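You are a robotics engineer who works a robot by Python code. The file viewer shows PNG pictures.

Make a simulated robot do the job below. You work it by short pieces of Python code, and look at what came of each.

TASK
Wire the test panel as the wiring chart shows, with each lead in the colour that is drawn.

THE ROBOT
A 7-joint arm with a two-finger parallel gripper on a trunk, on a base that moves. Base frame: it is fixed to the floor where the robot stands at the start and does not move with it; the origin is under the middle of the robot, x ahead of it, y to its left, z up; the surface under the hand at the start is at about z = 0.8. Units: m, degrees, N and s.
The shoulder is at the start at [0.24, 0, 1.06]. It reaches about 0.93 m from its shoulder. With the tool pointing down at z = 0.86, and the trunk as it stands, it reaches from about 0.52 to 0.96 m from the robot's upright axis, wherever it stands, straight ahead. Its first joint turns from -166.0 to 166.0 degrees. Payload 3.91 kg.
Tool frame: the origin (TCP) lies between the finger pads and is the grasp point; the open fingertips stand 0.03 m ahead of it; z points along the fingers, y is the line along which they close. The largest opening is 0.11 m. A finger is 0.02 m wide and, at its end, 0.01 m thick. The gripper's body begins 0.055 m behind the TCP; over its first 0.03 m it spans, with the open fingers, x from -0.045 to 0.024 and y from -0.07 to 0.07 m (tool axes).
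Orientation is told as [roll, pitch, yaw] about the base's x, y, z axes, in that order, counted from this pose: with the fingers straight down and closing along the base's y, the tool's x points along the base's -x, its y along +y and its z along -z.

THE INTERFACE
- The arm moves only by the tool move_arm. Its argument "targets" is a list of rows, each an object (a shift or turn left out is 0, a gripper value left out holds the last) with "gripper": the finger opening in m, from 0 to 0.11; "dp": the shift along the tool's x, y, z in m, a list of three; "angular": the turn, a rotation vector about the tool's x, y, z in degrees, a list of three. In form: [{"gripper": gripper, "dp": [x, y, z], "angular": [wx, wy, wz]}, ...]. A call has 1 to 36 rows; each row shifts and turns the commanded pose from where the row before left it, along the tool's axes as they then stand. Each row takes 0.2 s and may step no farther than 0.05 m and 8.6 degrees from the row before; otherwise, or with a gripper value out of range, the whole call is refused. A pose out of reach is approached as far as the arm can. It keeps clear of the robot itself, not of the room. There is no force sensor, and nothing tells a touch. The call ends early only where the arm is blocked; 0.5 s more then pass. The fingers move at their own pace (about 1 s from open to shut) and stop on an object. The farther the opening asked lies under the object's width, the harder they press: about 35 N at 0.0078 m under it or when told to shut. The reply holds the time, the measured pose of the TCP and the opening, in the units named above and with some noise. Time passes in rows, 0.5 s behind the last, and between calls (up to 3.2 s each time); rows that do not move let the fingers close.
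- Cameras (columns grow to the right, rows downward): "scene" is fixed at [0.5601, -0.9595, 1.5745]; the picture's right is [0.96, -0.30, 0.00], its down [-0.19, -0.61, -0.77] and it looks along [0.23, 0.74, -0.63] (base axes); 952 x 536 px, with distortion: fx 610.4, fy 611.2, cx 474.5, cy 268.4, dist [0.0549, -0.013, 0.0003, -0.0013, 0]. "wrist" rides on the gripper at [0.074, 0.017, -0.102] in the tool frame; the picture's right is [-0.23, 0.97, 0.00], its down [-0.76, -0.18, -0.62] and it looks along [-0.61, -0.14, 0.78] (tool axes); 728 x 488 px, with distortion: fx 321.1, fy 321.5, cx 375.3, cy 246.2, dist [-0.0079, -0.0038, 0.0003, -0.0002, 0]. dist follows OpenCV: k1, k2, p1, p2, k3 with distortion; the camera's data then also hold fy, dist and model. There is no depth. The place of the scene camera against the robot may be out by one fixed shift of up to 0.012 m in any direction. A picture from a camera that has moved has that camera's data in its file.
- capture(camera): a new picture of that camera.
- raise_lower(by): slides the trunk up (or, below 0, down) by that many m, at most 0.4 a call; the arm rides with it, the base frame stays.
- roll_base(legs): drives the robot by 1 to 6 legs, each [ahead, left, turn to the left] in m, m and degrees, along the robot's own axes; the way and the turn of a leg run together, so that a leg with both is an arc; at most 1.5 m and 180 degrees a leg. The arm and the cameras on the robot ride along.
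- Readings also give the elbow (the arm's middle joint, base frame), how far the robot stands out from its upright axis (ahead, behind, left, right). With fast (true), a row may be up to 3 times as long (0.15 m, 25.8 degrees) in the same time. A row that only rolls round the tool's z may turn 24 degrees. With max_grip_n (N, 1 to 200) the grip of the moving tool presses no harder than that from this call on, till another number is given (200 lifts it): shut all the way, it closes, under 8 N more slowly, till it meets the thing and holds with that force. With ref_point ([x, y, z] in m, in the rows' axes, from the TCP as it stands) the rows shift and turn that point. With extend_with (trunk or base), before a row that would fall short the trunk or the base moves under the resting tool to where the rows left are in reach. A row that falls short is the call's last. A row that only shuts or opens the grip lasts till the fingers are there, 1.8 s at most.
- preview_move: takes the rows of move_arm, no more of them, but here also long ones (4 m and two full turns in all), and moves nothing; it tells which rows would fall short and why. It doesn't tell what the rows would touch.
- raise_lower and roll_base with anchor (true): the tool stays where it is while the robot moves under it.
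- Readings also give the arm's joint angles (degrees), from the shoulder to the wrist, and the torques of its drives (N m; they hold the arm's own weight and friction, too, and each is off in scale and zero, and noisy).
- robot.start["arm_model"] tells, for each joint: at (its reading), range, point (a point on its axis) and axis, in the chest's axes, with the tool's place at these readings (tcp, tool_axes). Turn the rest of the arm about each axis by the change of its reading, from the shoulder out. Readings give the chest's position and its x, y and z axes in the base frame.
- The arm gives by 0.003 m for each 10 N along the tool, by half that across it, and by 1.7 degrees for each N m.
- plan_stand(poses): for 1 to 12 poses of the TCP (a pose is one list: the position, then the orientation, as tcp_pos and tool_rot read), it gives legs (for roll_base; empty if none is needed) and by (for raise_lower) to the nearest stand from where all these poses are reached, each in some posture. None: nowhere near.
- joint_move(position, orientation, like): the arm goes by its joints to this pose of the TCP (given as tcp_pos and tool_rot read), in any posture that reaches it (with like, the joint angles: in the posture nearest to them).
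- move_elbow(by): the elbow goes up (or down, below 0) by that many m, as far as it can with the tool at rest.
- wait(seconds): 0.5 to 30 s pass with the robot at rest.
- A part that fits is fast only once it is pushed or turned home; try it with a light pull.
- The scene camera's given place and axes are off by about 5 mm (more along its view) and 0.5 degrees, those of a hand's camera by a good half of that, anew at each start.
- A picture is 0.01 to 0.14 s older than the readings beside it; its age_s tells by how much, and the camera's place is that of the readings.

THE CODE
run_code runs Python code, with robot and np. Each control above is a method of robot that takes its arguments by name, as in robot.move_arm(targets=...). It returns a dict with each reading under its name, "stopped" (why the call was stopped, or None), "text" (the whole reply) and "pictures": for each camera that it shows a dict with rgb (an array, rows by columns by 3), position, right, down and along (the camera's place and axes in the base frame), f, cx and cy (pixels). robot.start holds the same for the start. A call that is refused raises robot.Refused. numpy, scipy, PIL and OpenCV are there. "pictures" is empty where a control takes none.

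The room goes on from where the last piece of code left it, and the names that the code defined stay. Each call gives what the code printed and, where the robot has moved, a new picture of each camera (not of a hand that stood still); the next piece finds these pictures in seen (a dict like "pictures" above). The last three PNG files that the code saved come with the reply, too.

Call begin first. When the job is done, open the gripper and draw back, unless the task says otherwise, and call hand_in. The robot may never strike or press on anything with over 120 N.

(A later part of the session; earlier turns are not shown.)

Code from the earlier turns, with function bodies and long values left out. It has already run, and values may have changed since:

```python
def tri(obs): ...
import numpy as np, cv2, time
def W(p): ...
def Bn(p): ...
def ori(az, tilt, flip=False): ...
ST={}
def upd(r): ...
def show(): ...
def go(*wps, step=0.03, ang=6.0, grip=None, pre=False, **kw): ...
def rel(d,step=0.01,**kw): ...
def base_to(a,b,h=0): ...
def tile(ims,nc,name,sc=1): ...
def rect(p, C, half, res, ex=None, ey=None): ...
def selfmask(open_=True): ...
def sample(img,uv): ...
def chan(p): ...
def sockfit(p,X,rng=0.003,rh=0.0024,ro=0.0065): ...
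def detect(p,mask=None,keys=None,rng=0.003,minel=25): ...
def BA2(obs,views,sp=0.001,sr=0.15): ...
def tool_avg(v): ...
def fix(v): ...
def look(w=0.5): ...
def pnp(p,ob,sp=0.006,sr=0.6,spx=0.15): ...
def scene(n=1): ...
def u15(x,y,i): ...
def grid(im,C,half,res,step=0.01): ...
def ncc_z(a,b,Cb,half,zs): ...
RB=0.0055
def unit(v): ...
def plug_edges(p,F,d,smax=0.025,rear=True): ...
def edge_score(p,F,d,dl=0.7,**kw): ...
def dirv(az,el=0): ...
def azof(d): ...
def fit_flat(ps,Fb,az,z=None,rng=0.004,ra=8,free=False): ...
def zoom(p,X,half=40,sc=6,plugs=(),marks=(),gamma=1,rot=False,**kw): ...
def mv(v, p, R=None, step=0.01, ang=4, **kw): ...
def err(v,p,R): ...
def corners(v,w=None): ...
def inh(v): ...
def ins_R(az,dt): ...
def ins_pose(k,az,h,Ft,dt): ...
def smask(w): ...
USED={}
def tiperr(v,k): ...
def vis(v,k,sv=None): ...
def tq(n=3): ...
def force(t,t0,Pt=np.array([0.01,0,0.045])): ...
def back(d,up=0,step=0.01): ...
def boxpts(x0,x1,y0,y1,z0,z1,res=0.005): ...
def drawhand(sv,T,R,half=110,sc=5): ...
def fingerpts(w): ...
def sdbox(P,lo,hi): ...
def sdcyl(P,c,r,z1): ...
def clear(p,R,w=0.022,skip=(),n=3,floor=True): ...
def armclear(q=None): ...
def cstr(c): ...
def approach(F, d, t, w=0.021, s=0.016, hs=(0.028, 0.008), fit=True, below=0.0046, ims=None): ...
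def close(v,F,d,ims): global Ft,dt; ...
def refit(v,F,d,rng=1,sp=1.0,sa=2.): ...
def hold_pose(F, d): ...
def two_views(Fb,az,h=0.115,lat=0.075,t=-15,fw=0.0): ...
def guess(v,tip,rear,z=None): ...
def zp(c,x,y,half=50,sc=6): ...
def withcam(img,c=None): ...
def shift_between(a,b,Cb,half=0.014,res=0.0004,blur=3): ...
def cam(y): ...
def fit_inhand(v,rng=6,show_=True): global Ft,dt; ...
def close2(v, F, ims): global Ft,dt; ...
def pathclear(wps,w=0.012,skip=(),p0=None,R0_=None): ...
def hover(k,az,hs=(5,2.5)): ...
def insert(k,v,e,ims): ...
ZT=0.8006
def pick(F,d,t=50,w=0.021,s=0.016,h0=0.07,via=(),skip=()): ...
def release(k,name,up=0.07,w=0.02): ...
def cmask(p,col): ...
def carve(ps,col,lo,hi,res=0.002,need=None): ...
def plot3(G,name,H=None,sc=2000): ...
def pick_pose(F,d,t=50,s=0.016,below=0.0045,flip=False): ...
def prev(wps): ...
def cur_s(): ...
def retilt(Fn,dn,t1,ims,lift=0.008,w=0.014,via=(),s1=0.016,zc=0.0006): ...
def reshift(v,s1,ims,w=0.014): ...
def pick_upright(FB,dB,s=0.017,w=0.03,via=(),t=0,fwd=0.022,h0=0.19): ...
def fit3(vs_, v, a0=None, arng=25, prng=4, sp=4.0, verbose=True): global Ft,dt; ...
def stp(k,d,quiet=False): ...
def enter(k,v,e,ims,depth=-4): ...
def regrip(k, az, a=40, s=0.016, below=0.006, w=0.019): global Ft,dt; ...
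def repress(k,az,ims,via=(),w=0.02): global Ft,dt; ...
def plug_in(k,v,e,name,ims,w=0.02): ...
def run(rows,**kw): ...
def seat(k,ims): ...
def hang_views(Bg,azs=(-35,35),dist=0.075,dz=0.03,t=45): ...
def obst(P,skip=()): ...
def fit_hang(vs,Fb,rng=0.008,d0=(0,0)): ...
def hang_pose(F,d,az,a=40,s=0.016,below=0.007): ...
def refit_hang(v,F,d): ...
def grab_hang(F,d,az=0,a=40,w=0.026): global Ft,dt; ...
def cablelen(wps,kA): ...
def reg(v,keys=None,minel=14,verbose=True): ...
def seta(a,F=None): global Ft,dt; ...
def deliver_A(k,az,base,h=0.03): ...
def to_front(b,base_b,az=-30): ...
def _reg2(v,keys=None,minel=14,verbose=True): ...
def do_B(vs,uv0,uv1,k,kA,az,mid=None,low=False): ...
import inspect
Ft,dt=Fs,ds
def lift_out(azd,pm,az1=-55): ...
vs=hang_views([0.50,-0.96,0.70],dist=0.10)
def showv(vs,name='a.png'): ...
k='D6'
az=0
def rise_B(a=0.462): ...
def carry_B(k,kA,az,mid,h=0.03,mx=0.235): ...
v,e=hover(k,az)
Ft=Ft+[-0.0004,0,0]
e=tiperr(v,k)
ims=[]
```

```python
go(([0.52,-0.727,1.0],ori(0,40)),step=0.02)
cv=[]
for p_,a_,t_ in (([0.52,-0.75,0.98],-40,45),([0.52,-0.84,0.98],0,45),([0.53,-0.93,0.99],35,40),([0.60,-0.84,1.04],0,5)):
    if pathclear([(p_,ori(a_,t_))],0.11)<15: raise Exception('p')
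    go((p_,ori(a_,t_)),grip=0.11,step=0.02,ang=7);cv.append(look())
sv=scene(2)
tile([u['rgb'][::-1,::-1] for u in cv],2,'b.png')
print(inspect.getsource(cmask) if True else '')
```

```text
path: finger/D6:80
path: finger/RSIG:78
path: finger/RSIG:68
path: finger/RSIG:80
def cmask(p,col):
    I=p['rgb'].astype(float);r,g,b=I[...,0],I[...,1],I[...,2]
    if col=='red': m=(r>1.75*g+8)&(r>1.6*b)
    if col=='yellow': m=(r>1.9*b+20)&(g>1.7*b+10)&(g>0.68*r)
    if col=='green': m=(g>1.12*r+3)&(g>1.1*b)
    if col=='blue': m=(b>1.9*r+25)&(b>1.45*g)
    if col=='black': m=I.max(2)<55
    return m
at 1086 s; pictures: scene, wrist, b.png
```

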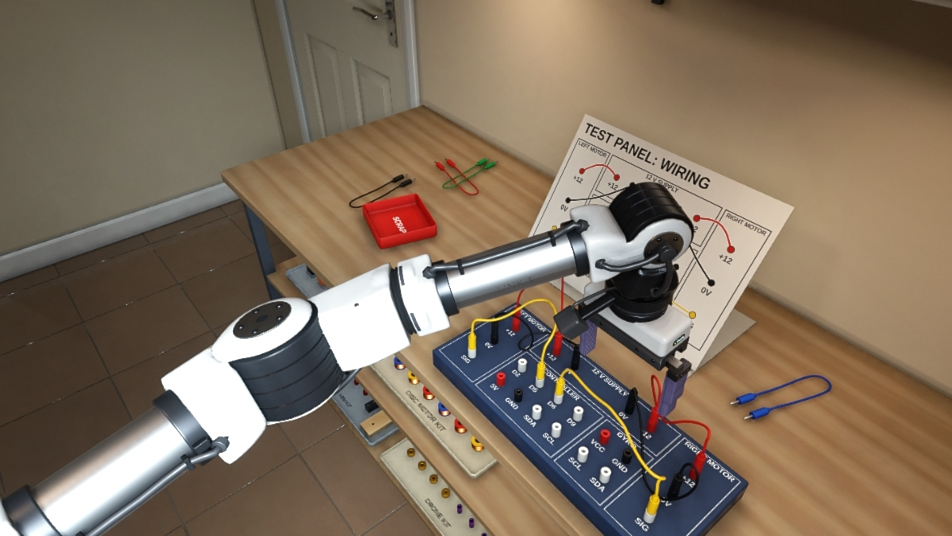

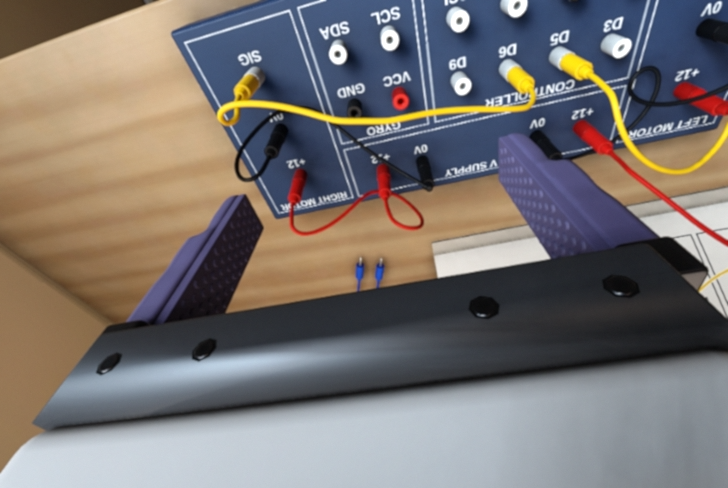

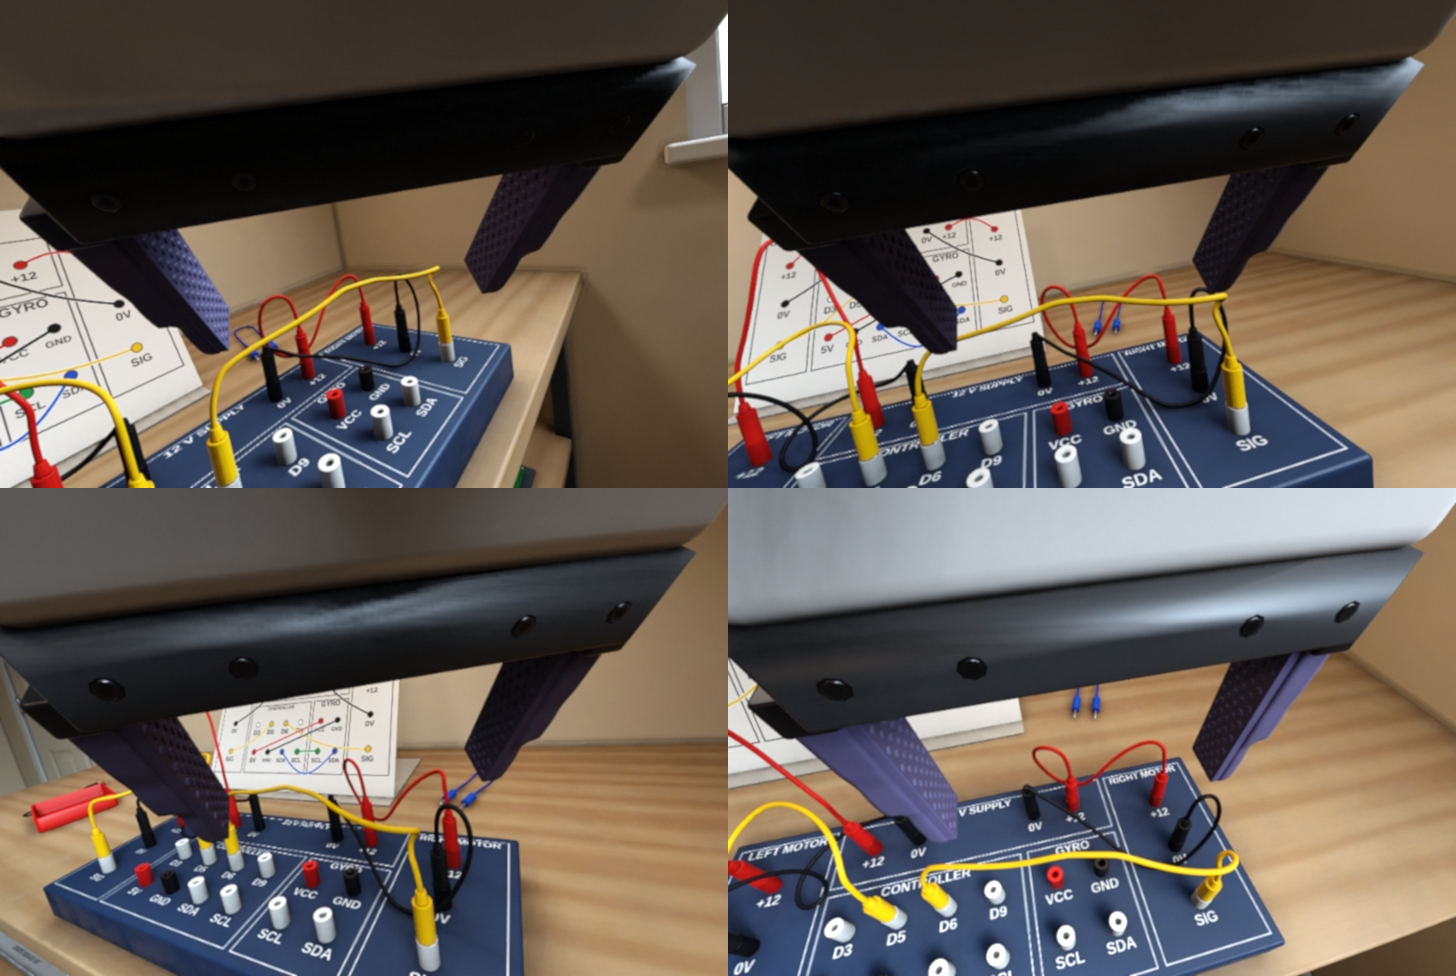

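```python
G=carve(cv,'yellow',(0.54,-0.97,0.885),(0.68,-0.71,1.0),0.002,need=3)
for b in np.arange(-0.96,-0.71,0.02):
    m=np.abs(G[:,1]-b)<0.004
    if m.any(): print('%.2f'%b,G[m].mean(0).round(3),m.sum())
go(([0.48,-0.78,1.12],ori(0,20)),step=0.025)
upd(robot.roll_base(legs=[[0,0.62,0]]));base_to(0.02,-0.10);show()
wps=[([0.90,-0.02,1.0],ori(0,10)),([0.97,-0.01,0.93],ori(10,10))]
print(prev(wps));pathclear(wps,0.11)
go(*wps,grip=0.11,step=0.025);v1=look();show();print(armclear())
wps=[([0.96,-0.02,0.91],ori(-70,0))]
print(prev(wps));pathclear(wps,0.11)
go(*wps,grip=0.11,step=0.025,ang=7);v2=look();show();print(armclear())
C=W([0.97,-0.04,ZT+RB])
tile([grid(rect(u,C,0.12,0.0003),C,0.12,0.0003,0.02) for u in (v1,v2)],2,'a.png')
```

```text
-0.92 [ 0.579 -0.92   0.931] 44
-0.90 [ 0.577 -0.9    0.934] 35
-0.88 [ 0.586 -0.88   0.935] 32
-0.86 [ 0.596 -0.86   0.939] 33
-0.84 [ 0.6   -0.84   0.941] 28
-0.82 [ 0.605 -0.82   0.94 ] 18
-0.80 [ 0.608 -0.8    0.934] 13
-0.78 [ 0.613 -0.78   0.93 ] 19
-0.76 [ 0.623 -0.76   0.925] 25
-0.72 [ 0.624 -0.722  0.885] 3
t 1096.0 tcp(b) [ 0.8433 -0.1069  1.12  ] z [ 0.344  0.007 -0.939] x [-0.939  0.    -0.344] w 0.1102 q [-43.9, 90.2, 67.4, 97.6, -77.0, -99.9, -48.7] base [ 0.032 -0.101] 1.2 chest z 1.1584
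every row is in reach
path: wrist/shelf:42 finger/table:98
t 1099.7 tcp(b) [ 0.9696 -0.0121  0.9299] z [ 0.17   0.026 -0.985] x [-0.97  -0.169 -0.172] w 0.1102 q [-32.2, 80.4, 75.8, 54.9, -69.2, -87.1, -29.4] base [ 0.032 -0.101] 1.2 chest z 1.1566
[(134, 'wall'), (173, 'shelf')]
every row is in reach
path: finger/table:79
t 1103.1 tcp(b) [ 0.9583 -0.0184  0.9105] z [-0.002  0.005 -1.   ] x [-0.347  0.938  0.005] w 0.1102 q [-26.3, 81.8, 79.2, 43.0, -76.2, -91.4, 55.1] base [ 0.032 -0.101] 1.2 chest z 1.1591
[(111, 'wall'), (184, 'shelf')]
at 1103 s; pictures: scene, wrist, a.png
```

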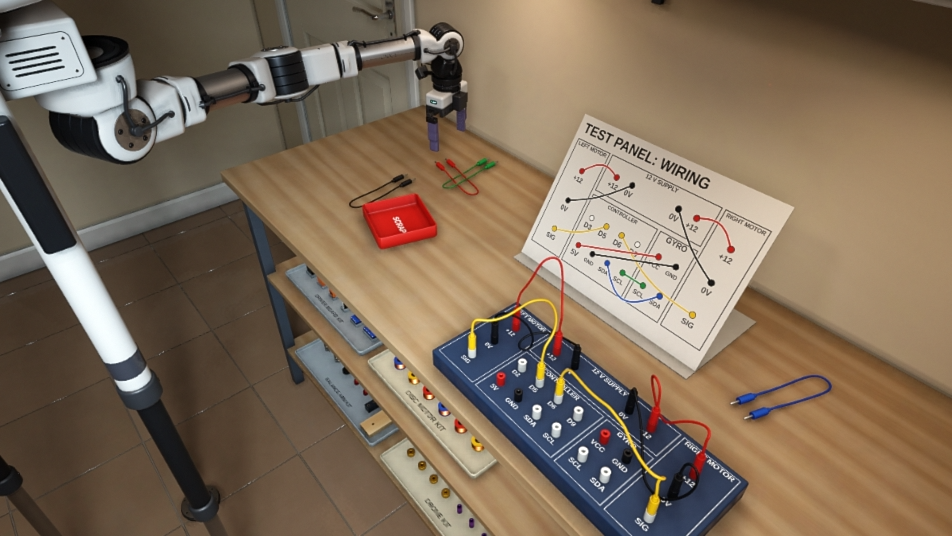

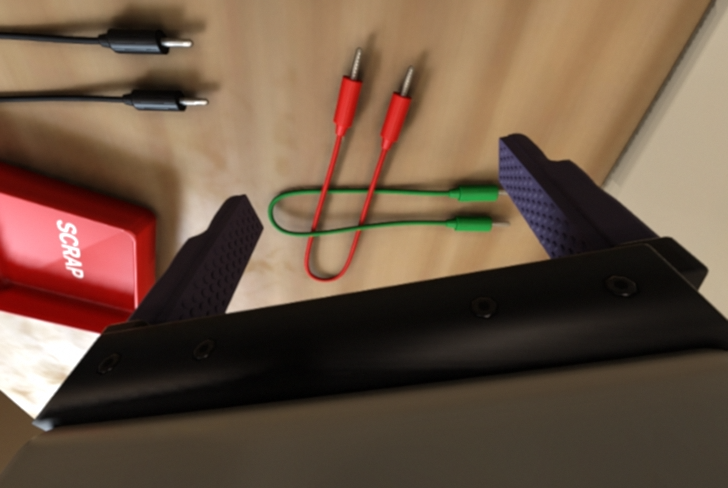

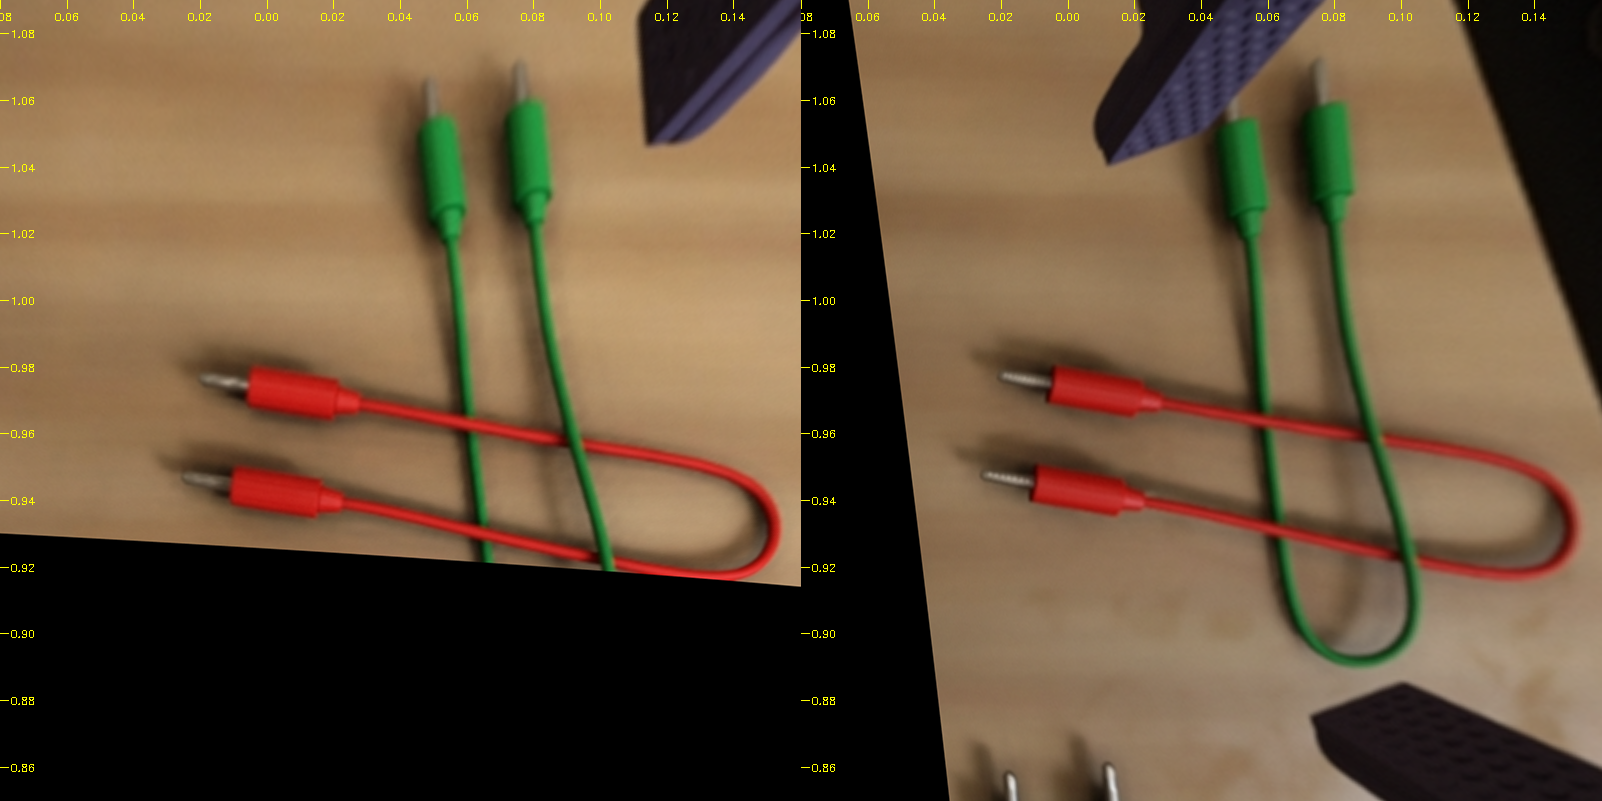

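```python
F,d=fit_flat([v1,v2],(0.945,0.0105),80,rng=0.002,free=True)
F,d=fit_flat([v1,v2],(0.945,0.0105),80,rng=0.002)
Fg=[fit_flat([v1,v2],x,6,rng=0.002) for x in ((1.054,-0.051),(1.058,-0.0775))]
pp,Rp=pick_pose(F,d,50);print(prev([(Bn(pp)+[0,0,0.07],Rp),(Bn(pp),Rp),(Bn(pp)+[0.01,0.2,0.01],Rp)]))
v,F,d,ims=pick(F,d,50)
v=close2(v,F,ims);Ft[1]=0.0001;show();tile(ims,3,'a.png')
```

```text
plug front [0.9448 0.01   0.8047] az 80.9 el -0.9 score 7.9
plug front [0.9447 0.0101 0.8061] az 81.0 el 0.0 score 7.7
plug front [ 1.0507 -0.0502  0.8061] az 8.0 el 0.0 score 6.4
plug front [ 1.0555 -0.0771  0.8061] az 4.4 el 0.0 score 7.1
every row is in reach
at grasp: finger/table:1 box/table:34 rail/table:45 rail/tray:66
path: finger/table:70
t 1105.3 tcp(b) [ 0.9405 -0.0221  0.8982] z [ 0.124  0.753 -0.647] x [0.103 0.638 0.763] w 0.0211 q [-19.9, 85.5, 105.6, 57.7, -51.2, -99.4, 60.1] base [ 0.032 -0.101] 1.2 chest z 1.1624
arm [(154, 'wall'), (160, 'tray')]
err mm [-0.9 -0.1  0. ] deg [ 0.23 -0.3  -0.24] w 0.0211 tq [-0.12, 21.34, -5.43, -0.52, 0.82, -0.47, -0.07]
  refit [ 0.9 -0.3 -0.7] score 7.5
err mm [-0.1 -0.3  0.2] deg [-0.13  0.36  0.51] w 0.0211 tq [-0.15, 21.58, -5.16, -0.36, 0.84, -0.49, -0.08]
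  refit [-0.3 -0.3 -0. ] score 6.8
err mm [ 1.2  1.2 -0.9] deg [-0.3  -0.15 -0.33] w 0.0211 tq [-0.38, 21.15, -4.93, -0.51, 0.84, -0.48, -0.08]
err mm [-0.4 -1.2  0.5] deg [-0.27 -0.11 -0.32] w 0.0211 tq [-0.08, 20.86, -5.21, -0.64, 0.86, -0.46, -0.09]
  refit [ 0.2 -0.4  0.1] score 6.8
width 0.0106
  inhand fit [ 1.19 -0.19  0.02] score 6.6 Ft [0.0041 0.0003 0.0411] a 39.9 s 17.5 below 3.7
t 1112.8 tcp(b) [ 0.939  -0.0229  0.8282] z [ 0.135  0.754 -0.643] x [0.106 0.634 0.766] w 0.0106 q [-17.6, 79.1, 107.2, 52.1, -47.2, -94.4, 58.6] base [ 0.032 -0.101] 1.2 chest z 1.1624
at 1113 s; pictures: scene, wrist, a.png
```

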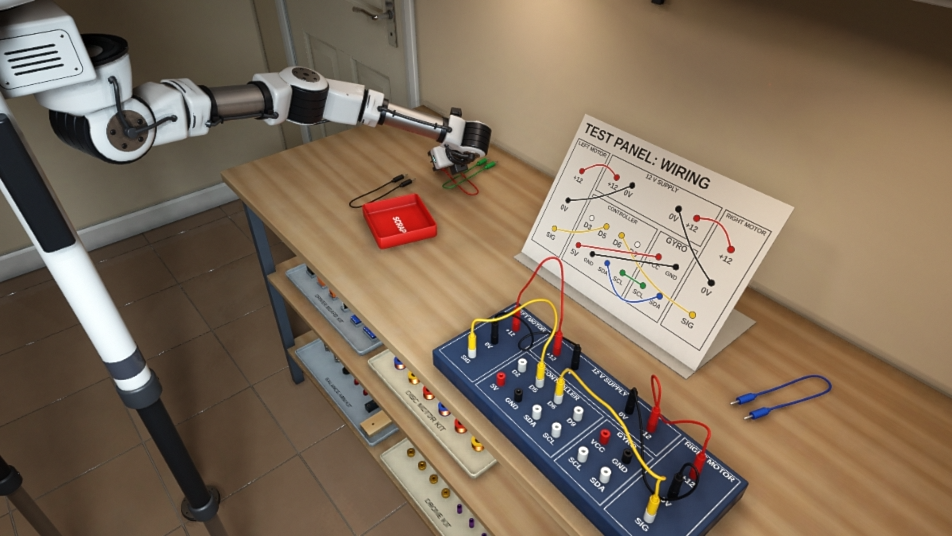

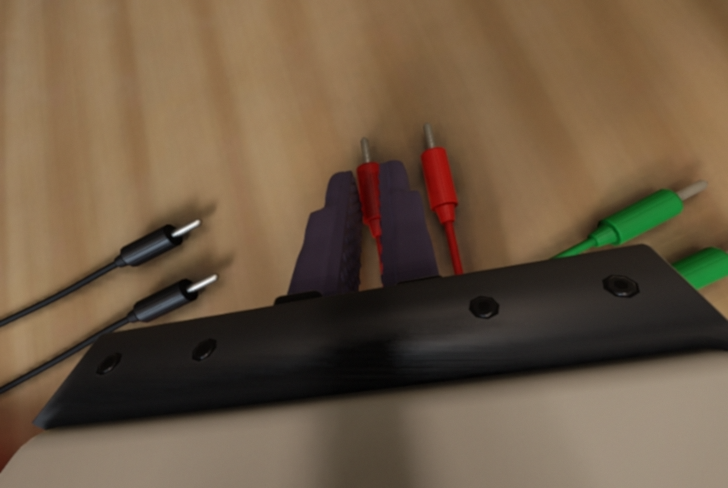

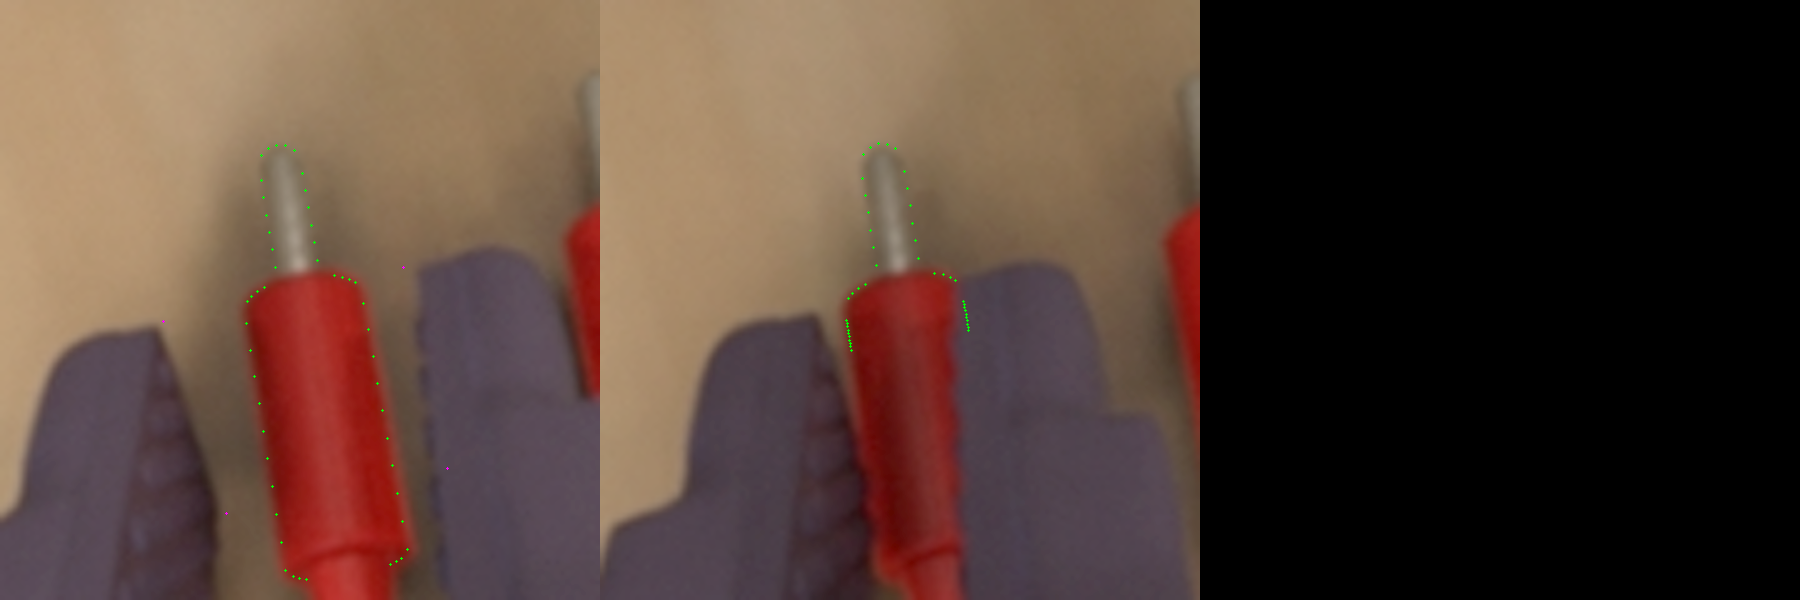

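```python
rel([0,0,0.006]);R=ST['R'];p=Bn(ST['p']);ims=[]
C=W([0.97,0.0,ZT])
for db in (0.07,0.14,0.21):
    go((p+[0.0,db,0],R),step=0.008);ims.append(zoom(scene(),C,60,5))
tile(ims,3,'a.png');show()
```

```text
t 1120.8 tcp(b) [0.9386 0.1854 0.8338] z [ 0.135  0.754 -0.643] x [0.106 0.634 0.766] w 0.0106 q [-34.7, 80.7, 108.6, 50.2, -43.9, -80.7, 70.9] base [ 0.032 -0.101] 1.2 chest z 1.1575
at 1121 s; pictures: scene, wrist, a.png
```

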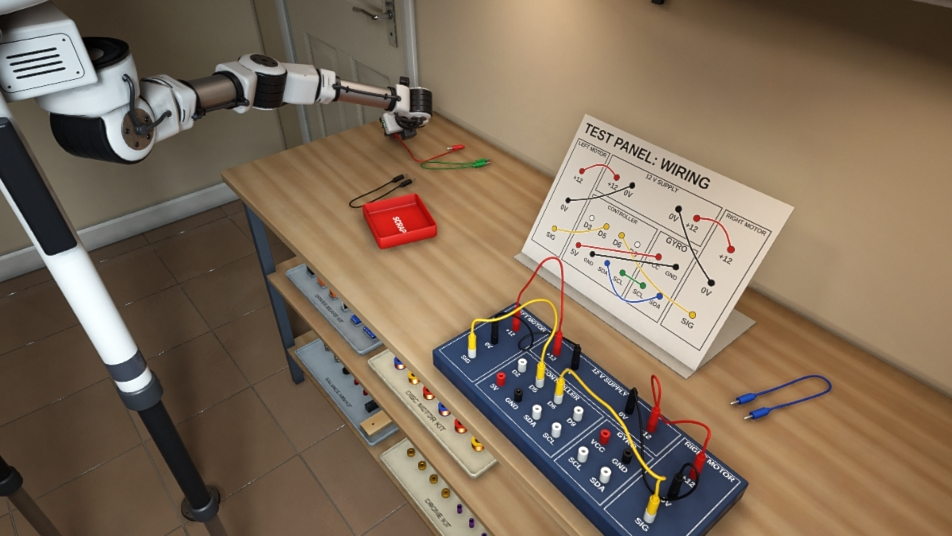

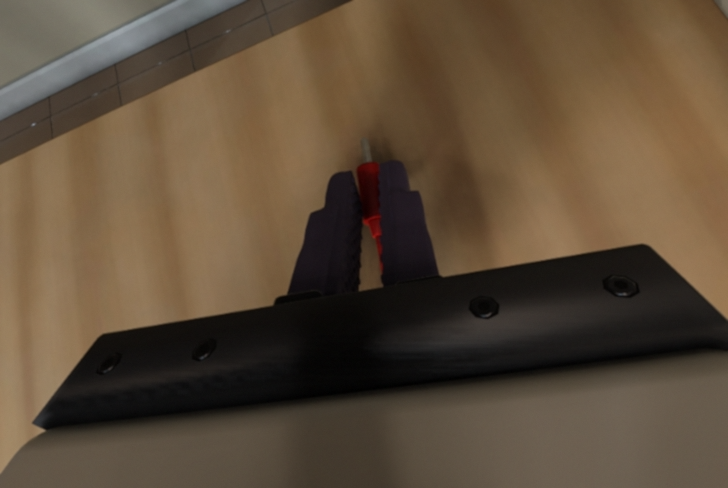

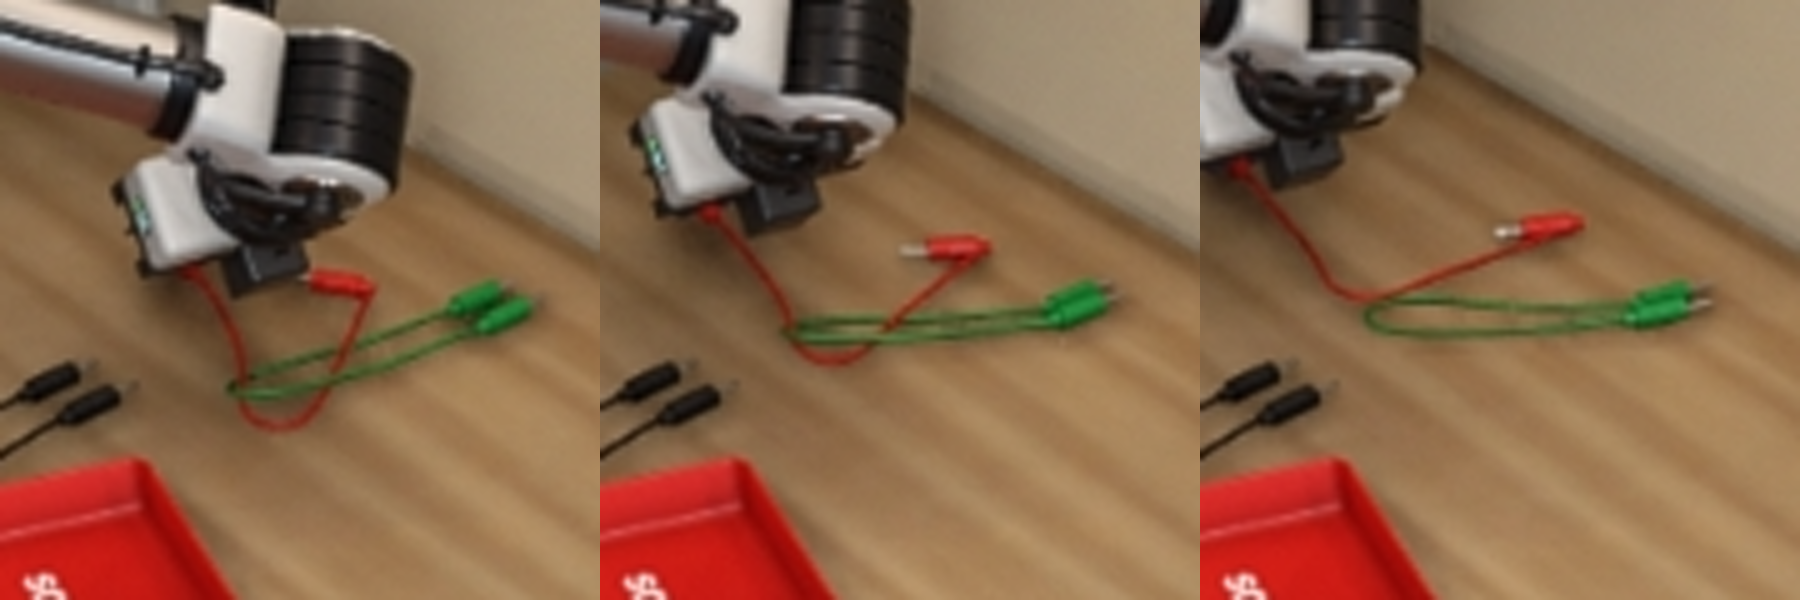

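```python
go((Bn(ST['p'])+[0,0.03,0.005],ST['R']),step=0.008);ims=[zoom(scene(),C,60,5)]
lift_out(80,(0.85,0.17))
v=look();ims.append(fit_inhand(v,2));tile(ims,2,'a.png')
```

```text
every row is in reach
path: finger/table:47 finger/table:96 wrist/shelf:51
t 1128.9 tcp(b) [0.8532 0.1707 1.1308] z [ 0.363 -0.529 -0.767] x [-0.441  0.628 -0.641] w 0.0106 q [-62.1, 84.1, 55.9, 64.6, -102.3, -94.6, 51.0] base [ 0.032 -0.101] 1.2 chest z 1.1517
[(54, 'shelf'), (258, 'table')]
  inhand fit [-0.13  0.21  0.19] score 7.2 Ft [0.004  0.0001 0.041 ] a 39.9 s 17.4 below 3.7
at 1130 s; pictures: scene, wrist, a.png
```

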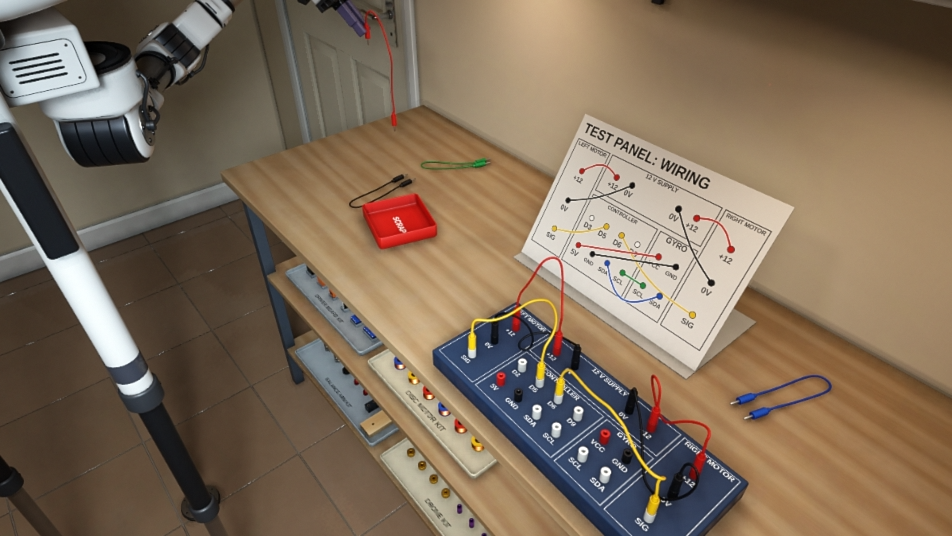

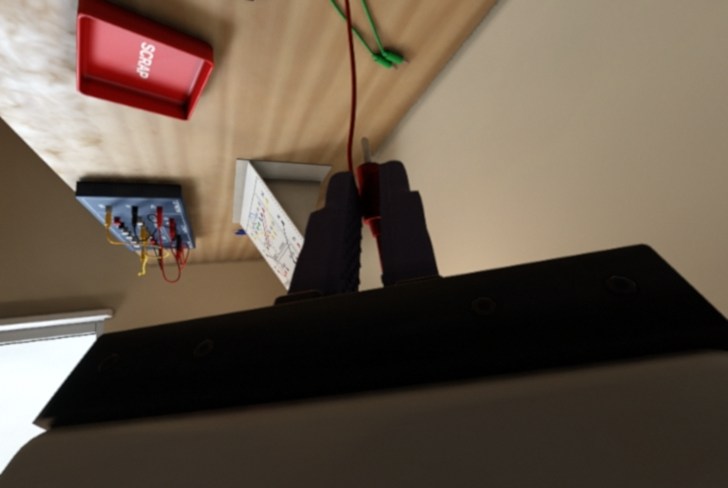

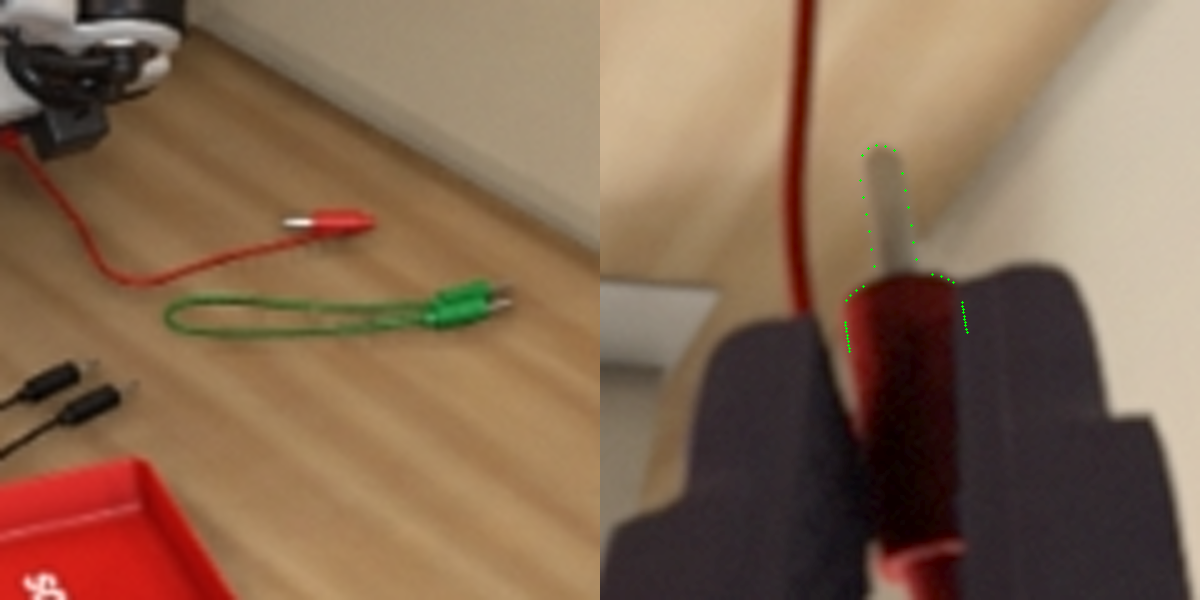

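```python
for a_ in (-75,-60,-45,-30,0,30,45,60): print(a_,cstr(clear(*ins_pose('V5',a_,-0.016,Ft,dt),0.02,skip=['V5'],n=4)))
print(USED)
```

```text
-75 finger/LSIG:20 finger/panel:22 finger/D3:24 rail/LSIG:27
-60 finger/LSIG:17 finger/panel:22 finger/D3:27 rail/LSIG:29
-45 finger/panel:22 finger/LSIG:24 finger/GND:26 finger/D3:30
-30 finger/panel:22 finger/GND:23 finger/LSIG:33 finger/D3:34
0 finger/GND:17 finger/panel:22 finger/D5:39 finger/D3:40
30 finger/GND:11 finger/panel:22 finger/D5:34 finger/D3:34
45 finger/GND:12 finger/panel:22 finger/D3:30 finger/D5:31
60 finger/GND:16 finger/panel:22 finger/D3:27 finger/D5:28
{'L0': 'black3', 'S0L': 'black3', 'S12L': 'red3', 'L12': 'red3', 'R0': 'black2', 'S0R': 'black2', 'R12': 'red1', 'S12R': 'red1', 'LSIG': 'yellow1', 'D5': 'yellow1', 'RSIG': 'yellow2', 'D6': 'yellow2'}
at 1130 s; pictures: none, as the robot has not moved
```

```python
go(([0.78,0.10,1.13],ST['R']),step=0.015)
k='V5';az=-50
go(([0.72,-0.02,1.13],ins_R(az,dt)),step=0.015)
v,e=deliver_A(k,az,(-0.22,-0.56))
tile(vis(v,k),3,'a.png')
```

```text
finger/LSIG:21 finger/panel:22 finger/GND:27
t 1144.5 tcp(b) [ 0.4339 -0.4882  1.129 ] z [ 0.415 -0.489 -0.767] x [-0.49   0.59  -0.641] w 0.0106 q [-79.5, 74.9, 57.2, 124.8, -101.2, -85.7, 7.1] base [-0.219 -0.567] 1.1 chest z 1.1501
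every row is in reach
path: finger/LSIG:245 finger/panel:115 finger/LSIG:48
t 1159.1 tcp(b) [ 0.5642 -0.6306  0.9387] z [ 0.414 -0.49  -0.767] x [-0.49   0.59  -0.641] w 0.0106 q [-58.5, 67.7, 83.1, 111.5, -72.6, -64.2, 2.3] base [-0.219 -0.567] 1.1 chest z 1.1505
[(175, 'LSIG'), (199, 'L0')]
reg ['D3', 'V5', 'GND', 'SCL', 'gSCL'] dT [ 0.2  0.4 -0.4] rms 0.10
tip-socket mm [-0.71  0.25 11.56] lean [-0.01  0.09] tq [0.09, 13.52, -8.19, 3.55, 0.05, 0.79, -0.06]
tip-socket mm [ 0.97 -0.45  5.36] lean [0.04 0.12] tq [0.02, 13.59, -8.14, 3.6, -0.02, 0.75, -0.08]
tip-socket mm [-0.82  1.23  2.62] lean [-0.04  0.13] tq [-0.09, 13.17, -8.06, 3.71, 0.01, 0.79, -0.08]
at 1163 s; pictures: scene, wrist, a.png
```

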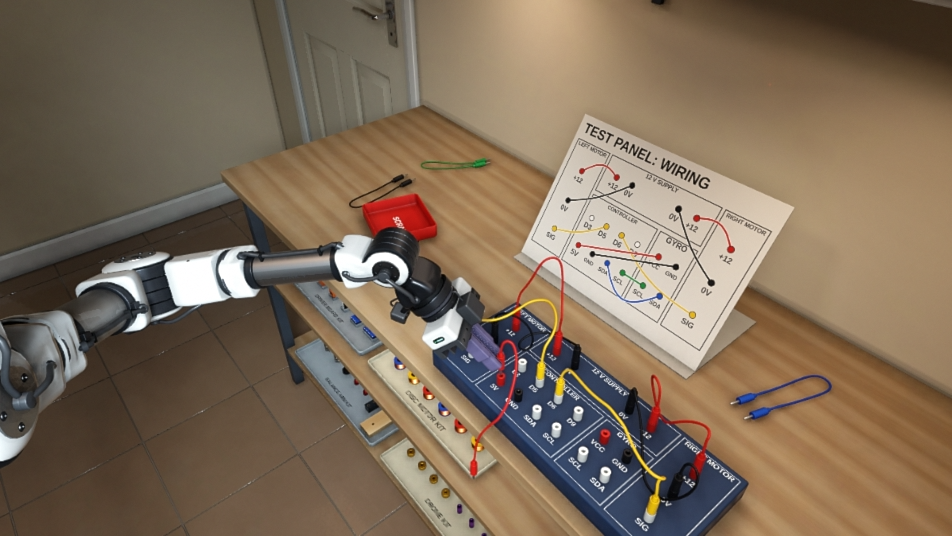

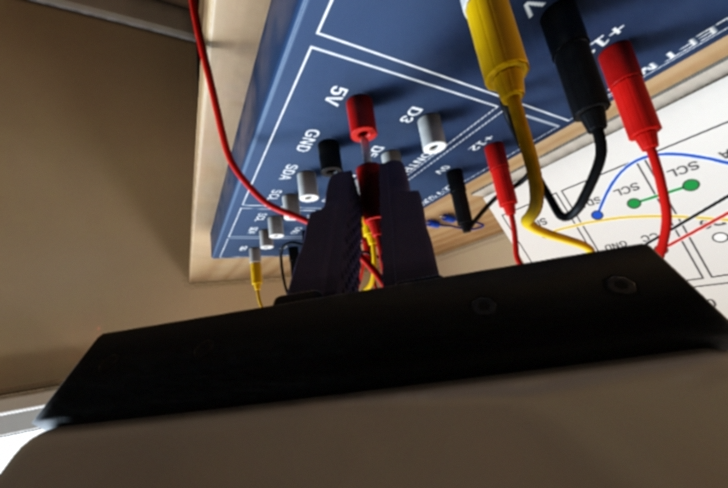

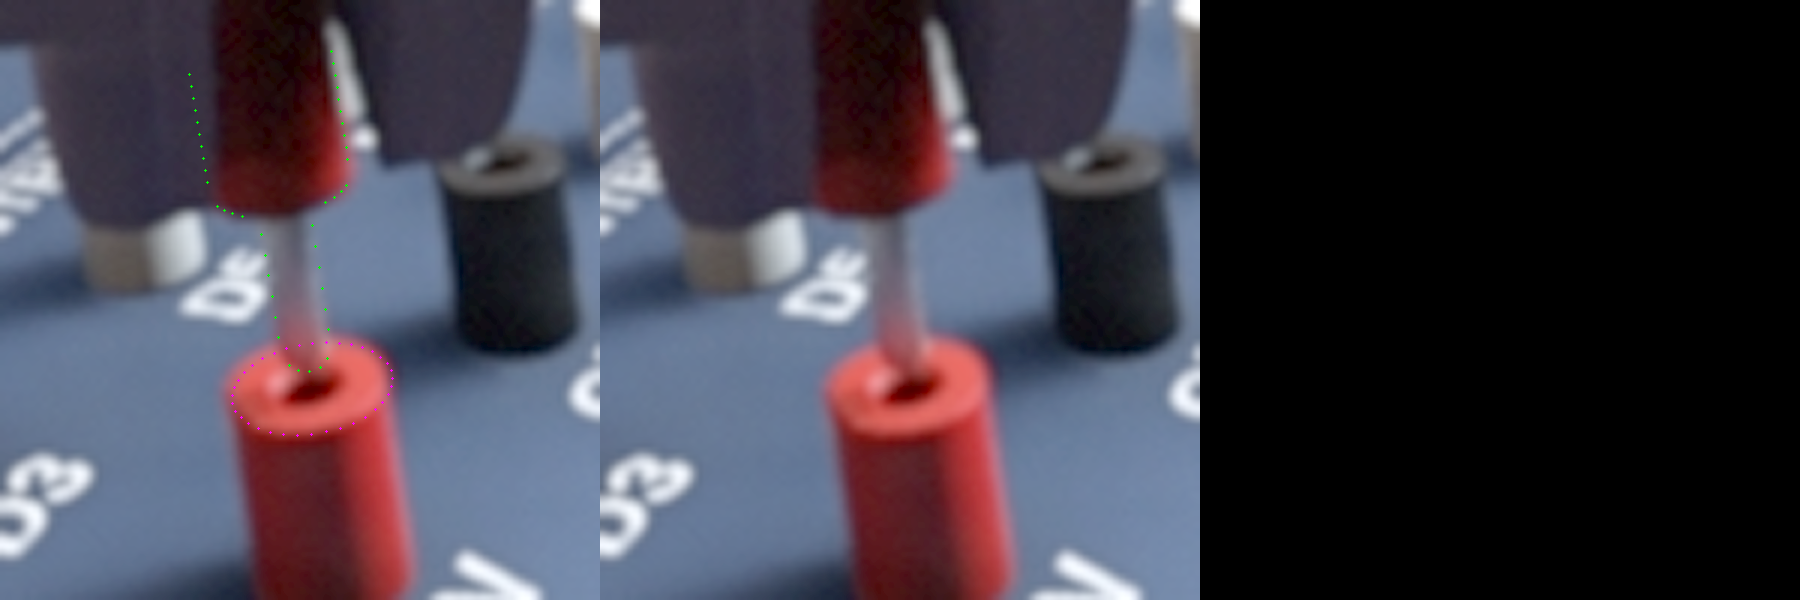

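```python
ims=[];ok=plug_in(k,v,e,'red2',ims)
tile(ims,3,'b.png');show()
if ok:
    to_front(-0.68,-0.62)
    vs=hang_views([0.505,-0.68,0.69],dist=0.10);showv(vs)
```

```text
e [-0.3 -0.5 -0.1] F [ 0.3 -0.1 -0.2]
  e [ 0.3  0.1 -3.8] F [1.9 2.1 1.4]
  pushed: e [  0.    0.5 -15.5] F [ 0.4 -1.8 16.7]
  pull test: moved -0.0 mm at -3.2 N
  pressed: e [  0.6   0.1 -15.6] F [ 0.7  0.3 13.6]
seated True
t 1191.4 tcp(b) [ 0.5505 -0.6143  0.9893] z [ 0.417 -0.491 -0.765] x [-0.494  0.584 -0.644] w 0.0195 q [-60.6, 71.6, 78.4, 114.7, -77.8, -67.8, 0.6] base [-0.219 -0.567] 1.1 chest z 1.1509
path: finger/panel:119 finger/table:64
path: finger/table:51
path: finger/table:55
t 1204.4 tcp(b) [ 0.4249 -0.736   0.72  ] z [ 0.583  0.402 -0.706] x [-0.576 -0.408 -0.708] w 0.1096 q [-29.8, 20.4, 72.0, 97.4, 24.1, -91.8, -73.7] base [-0.331 -0.619] 1.3 chest z 1.1493
at 1204 s; pictures: scene, wrist, b.png, a.png
```

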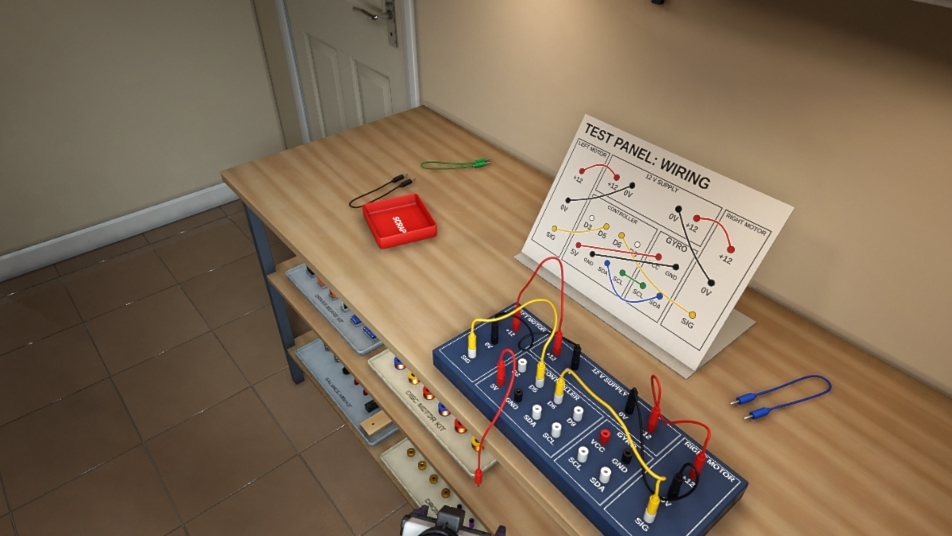

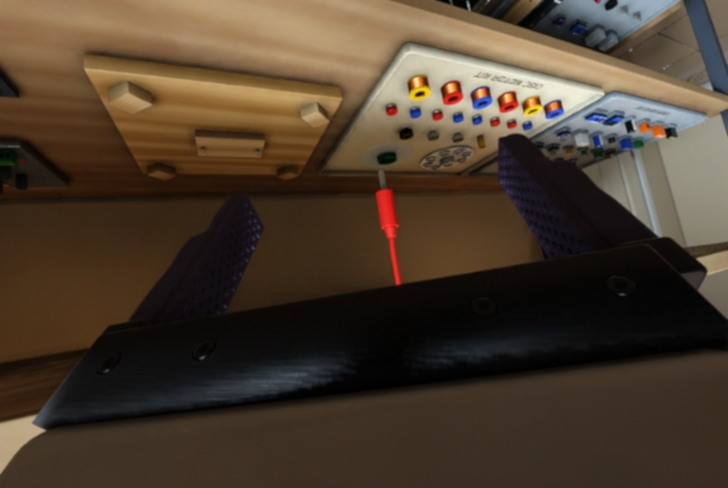

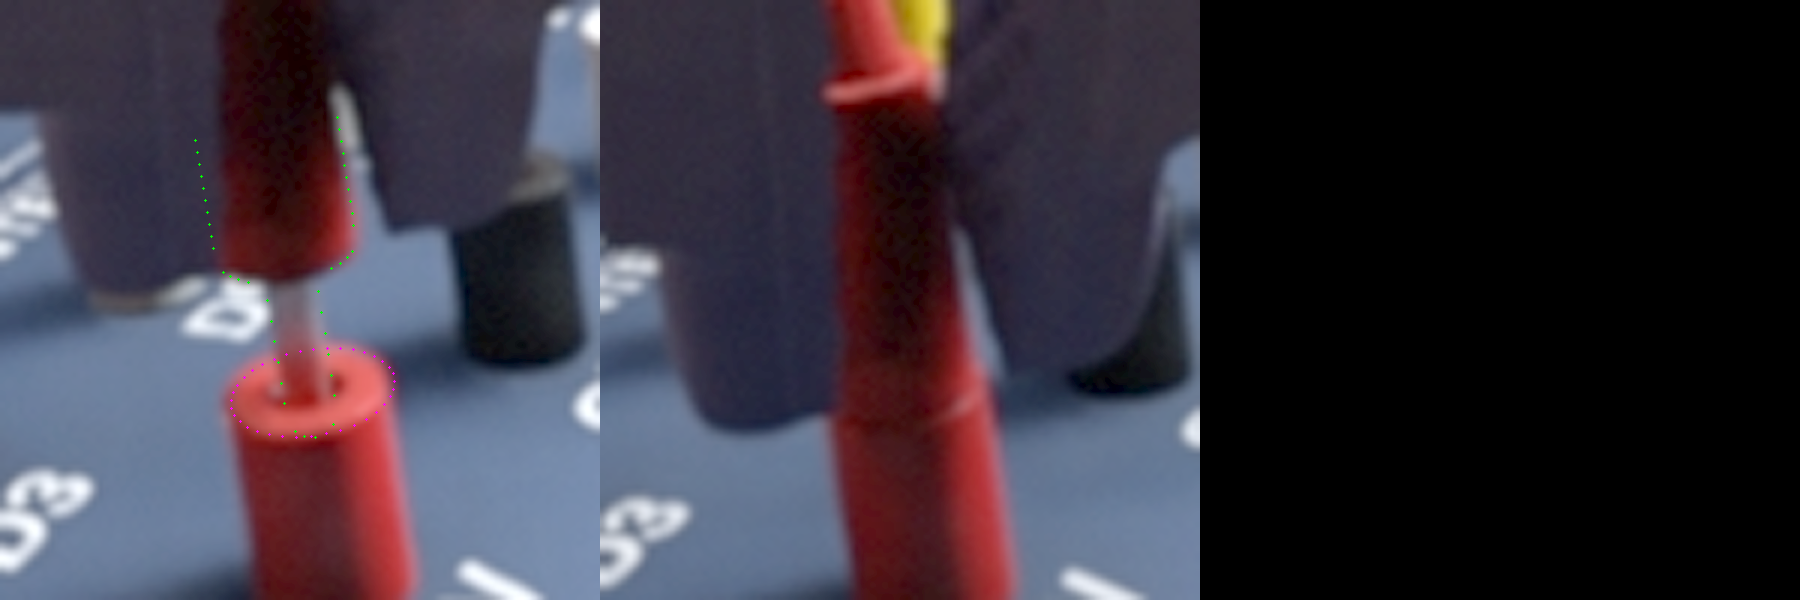

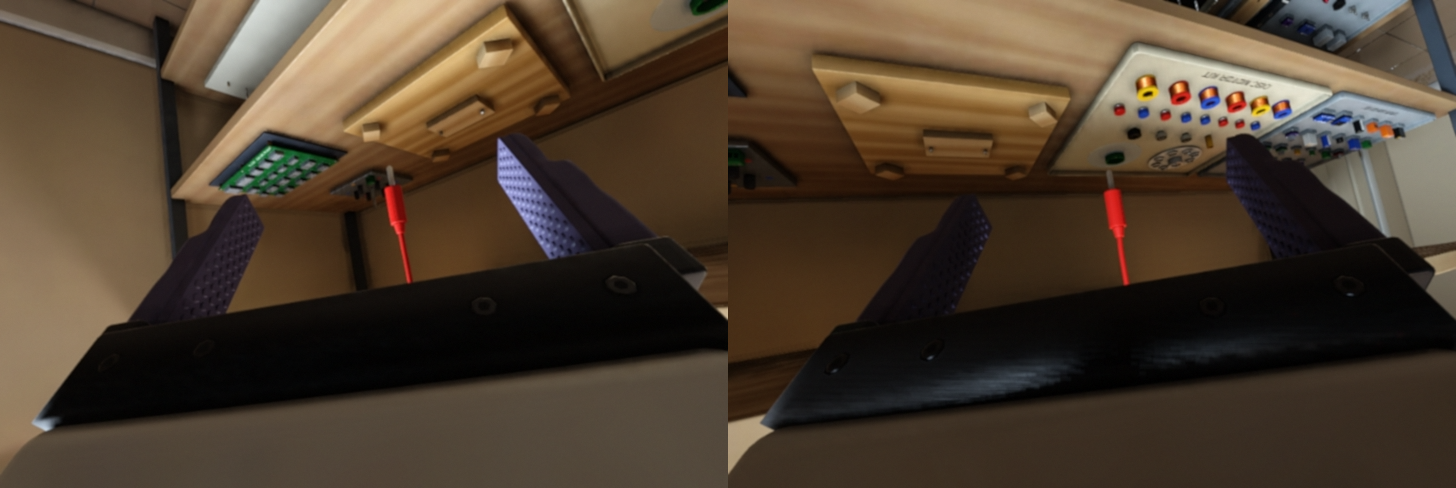

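```python
def get_B(vs,uv0,uv1):
    X,e_=tri([(vs[0],uv0),(vs[1],uv1)]);print(Bn(X),e_)
    FB,dB=fit_hang(vs,Bn(X),0.002);ims0=[zoom(u,FB-0.005*dB,50,6,[(FB,dB)],gamma=0.7,rot=True) for u in vs[:1]]
    v,ims=grab_hang(FB,dB);show();return v,ims0+ims
v,ims=get_B(vs,(393,186),(384,190));tile(ims,3,'b.png')
rise_B()
k='VCC';az=0
pb=Bn(ins_pose(k,az,0.012,Ft,dt)[0])
carry_B(k,'V5',az,[[0.48,-0.77,0.94],[0.52,pb[1],pb[2]]],h=0.012)
v,e=hover(k,az);tile(vis(v,k),3,'a.png')
```

```text
[ 0.5103 -0.6771  0.6766] [array([-0., -0.]), array([-0.,  0.])]
hanging [ 0.5099 -0.678   0.6775] lean [0.4 1.5] score 9.0
grasp box/table:28 rail/table:39 finger/table:39
path: rail/table:71
  refit [-0.3  0.4] score 7.6
err mm [ 1.5  1.6 -0.4] deg [-0.38 -0.09  0.09] w 0.0255 tq [-0.09, 8.96, -3.5, 8.09, 0.45, 0.58, -0.06]
err mm [-0.9 -0.4 -0.4] deg [0.25 0.26 0.12] w 0.0255 tq [-0.37, 9.58, -3.63, 7.73, 0.42, 0.62, -0.04]
  refit [-0.8  0.5] score 7.5
width 0.0109
  inhand fit [1.81 0.46 0.2 ] score 4.5 Ft [0.0061 0.0001 0.0398] a 39.8 s 17.8 below 6.1
t 1214.1 tcp(b) [ 0.4896 -0.6791  0.7088] z [ 0.646  0.026 -0.763] x [-0.764  0.019 -0.645] w 0.0109 q [-48.8, 26.6, 77.5, 95.7, -3.6, -67.2, -33.4] base [-0.331 -0.619] 1.3 chest z 1.1494
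path: box/table:37 finger/table:33 finger/table:22
t 1220.5 tcp(b) [ 0.4605 -0.6795  0.9396] z [ 0.646  0.024 -0.763] x [-0.764  0.019 -0.645] w 0.0109 q [-49.5, 81.9, 93.7, 118.2, -42.7, -77.7, -71.4] base [-0.331 -0.619] 1.3 chest z 1.1518
[ 0.1594 -0.3622  1.0987]
finger/gGND:16 finger/panel:23 finger/gSCL:25
cable 0.17901934619301432 every row is in reach
path: finger/panel:86 finger/panel:51 finger/gSCL:33
t 1225.1 tcp(b) [ 0.6025 -0.8166  0.9214] z [ 0.643  0.001 -0.766] x [-0.766  0.001 -0.643] w 0.0109 q [-18.6, 80.8, 89.3, 78.4, -44.8, -69.6, -65.7] base [-0.331 -0.619] 1.3 chest z 1.1483
[(187, 'RSIG'), (189, 'gSCL')]
reg ['D9', 'VCC', 'gGND', 'gSCL', 'gSDA'] dT [-0.4 -0.6  0.3] rms 0.25
tip-socket mm [ 0.39 -1.38 11.66] lean [-0.02 -0.3 ] tq [-0.18, 19.37, -8.03, 1.57, 0.69, 0.34, -0.03]
tip-socket mm [ 0.3  -0.17  4.68] lean [-0.07 -0.21] tq [-0.08, 19.04, -8.43, 1.12, 0.69, 0.31, -0.05]
tip-socket mm [ 0.22 -0.26  2.26] lean [-0.08 -0.3 ] tq [-0.17, 19.37, -8.2, 1.47, 0.74, 0.29, -0.07]
at 1229 s; pictures: scene, wrist, b.png, a.png
```

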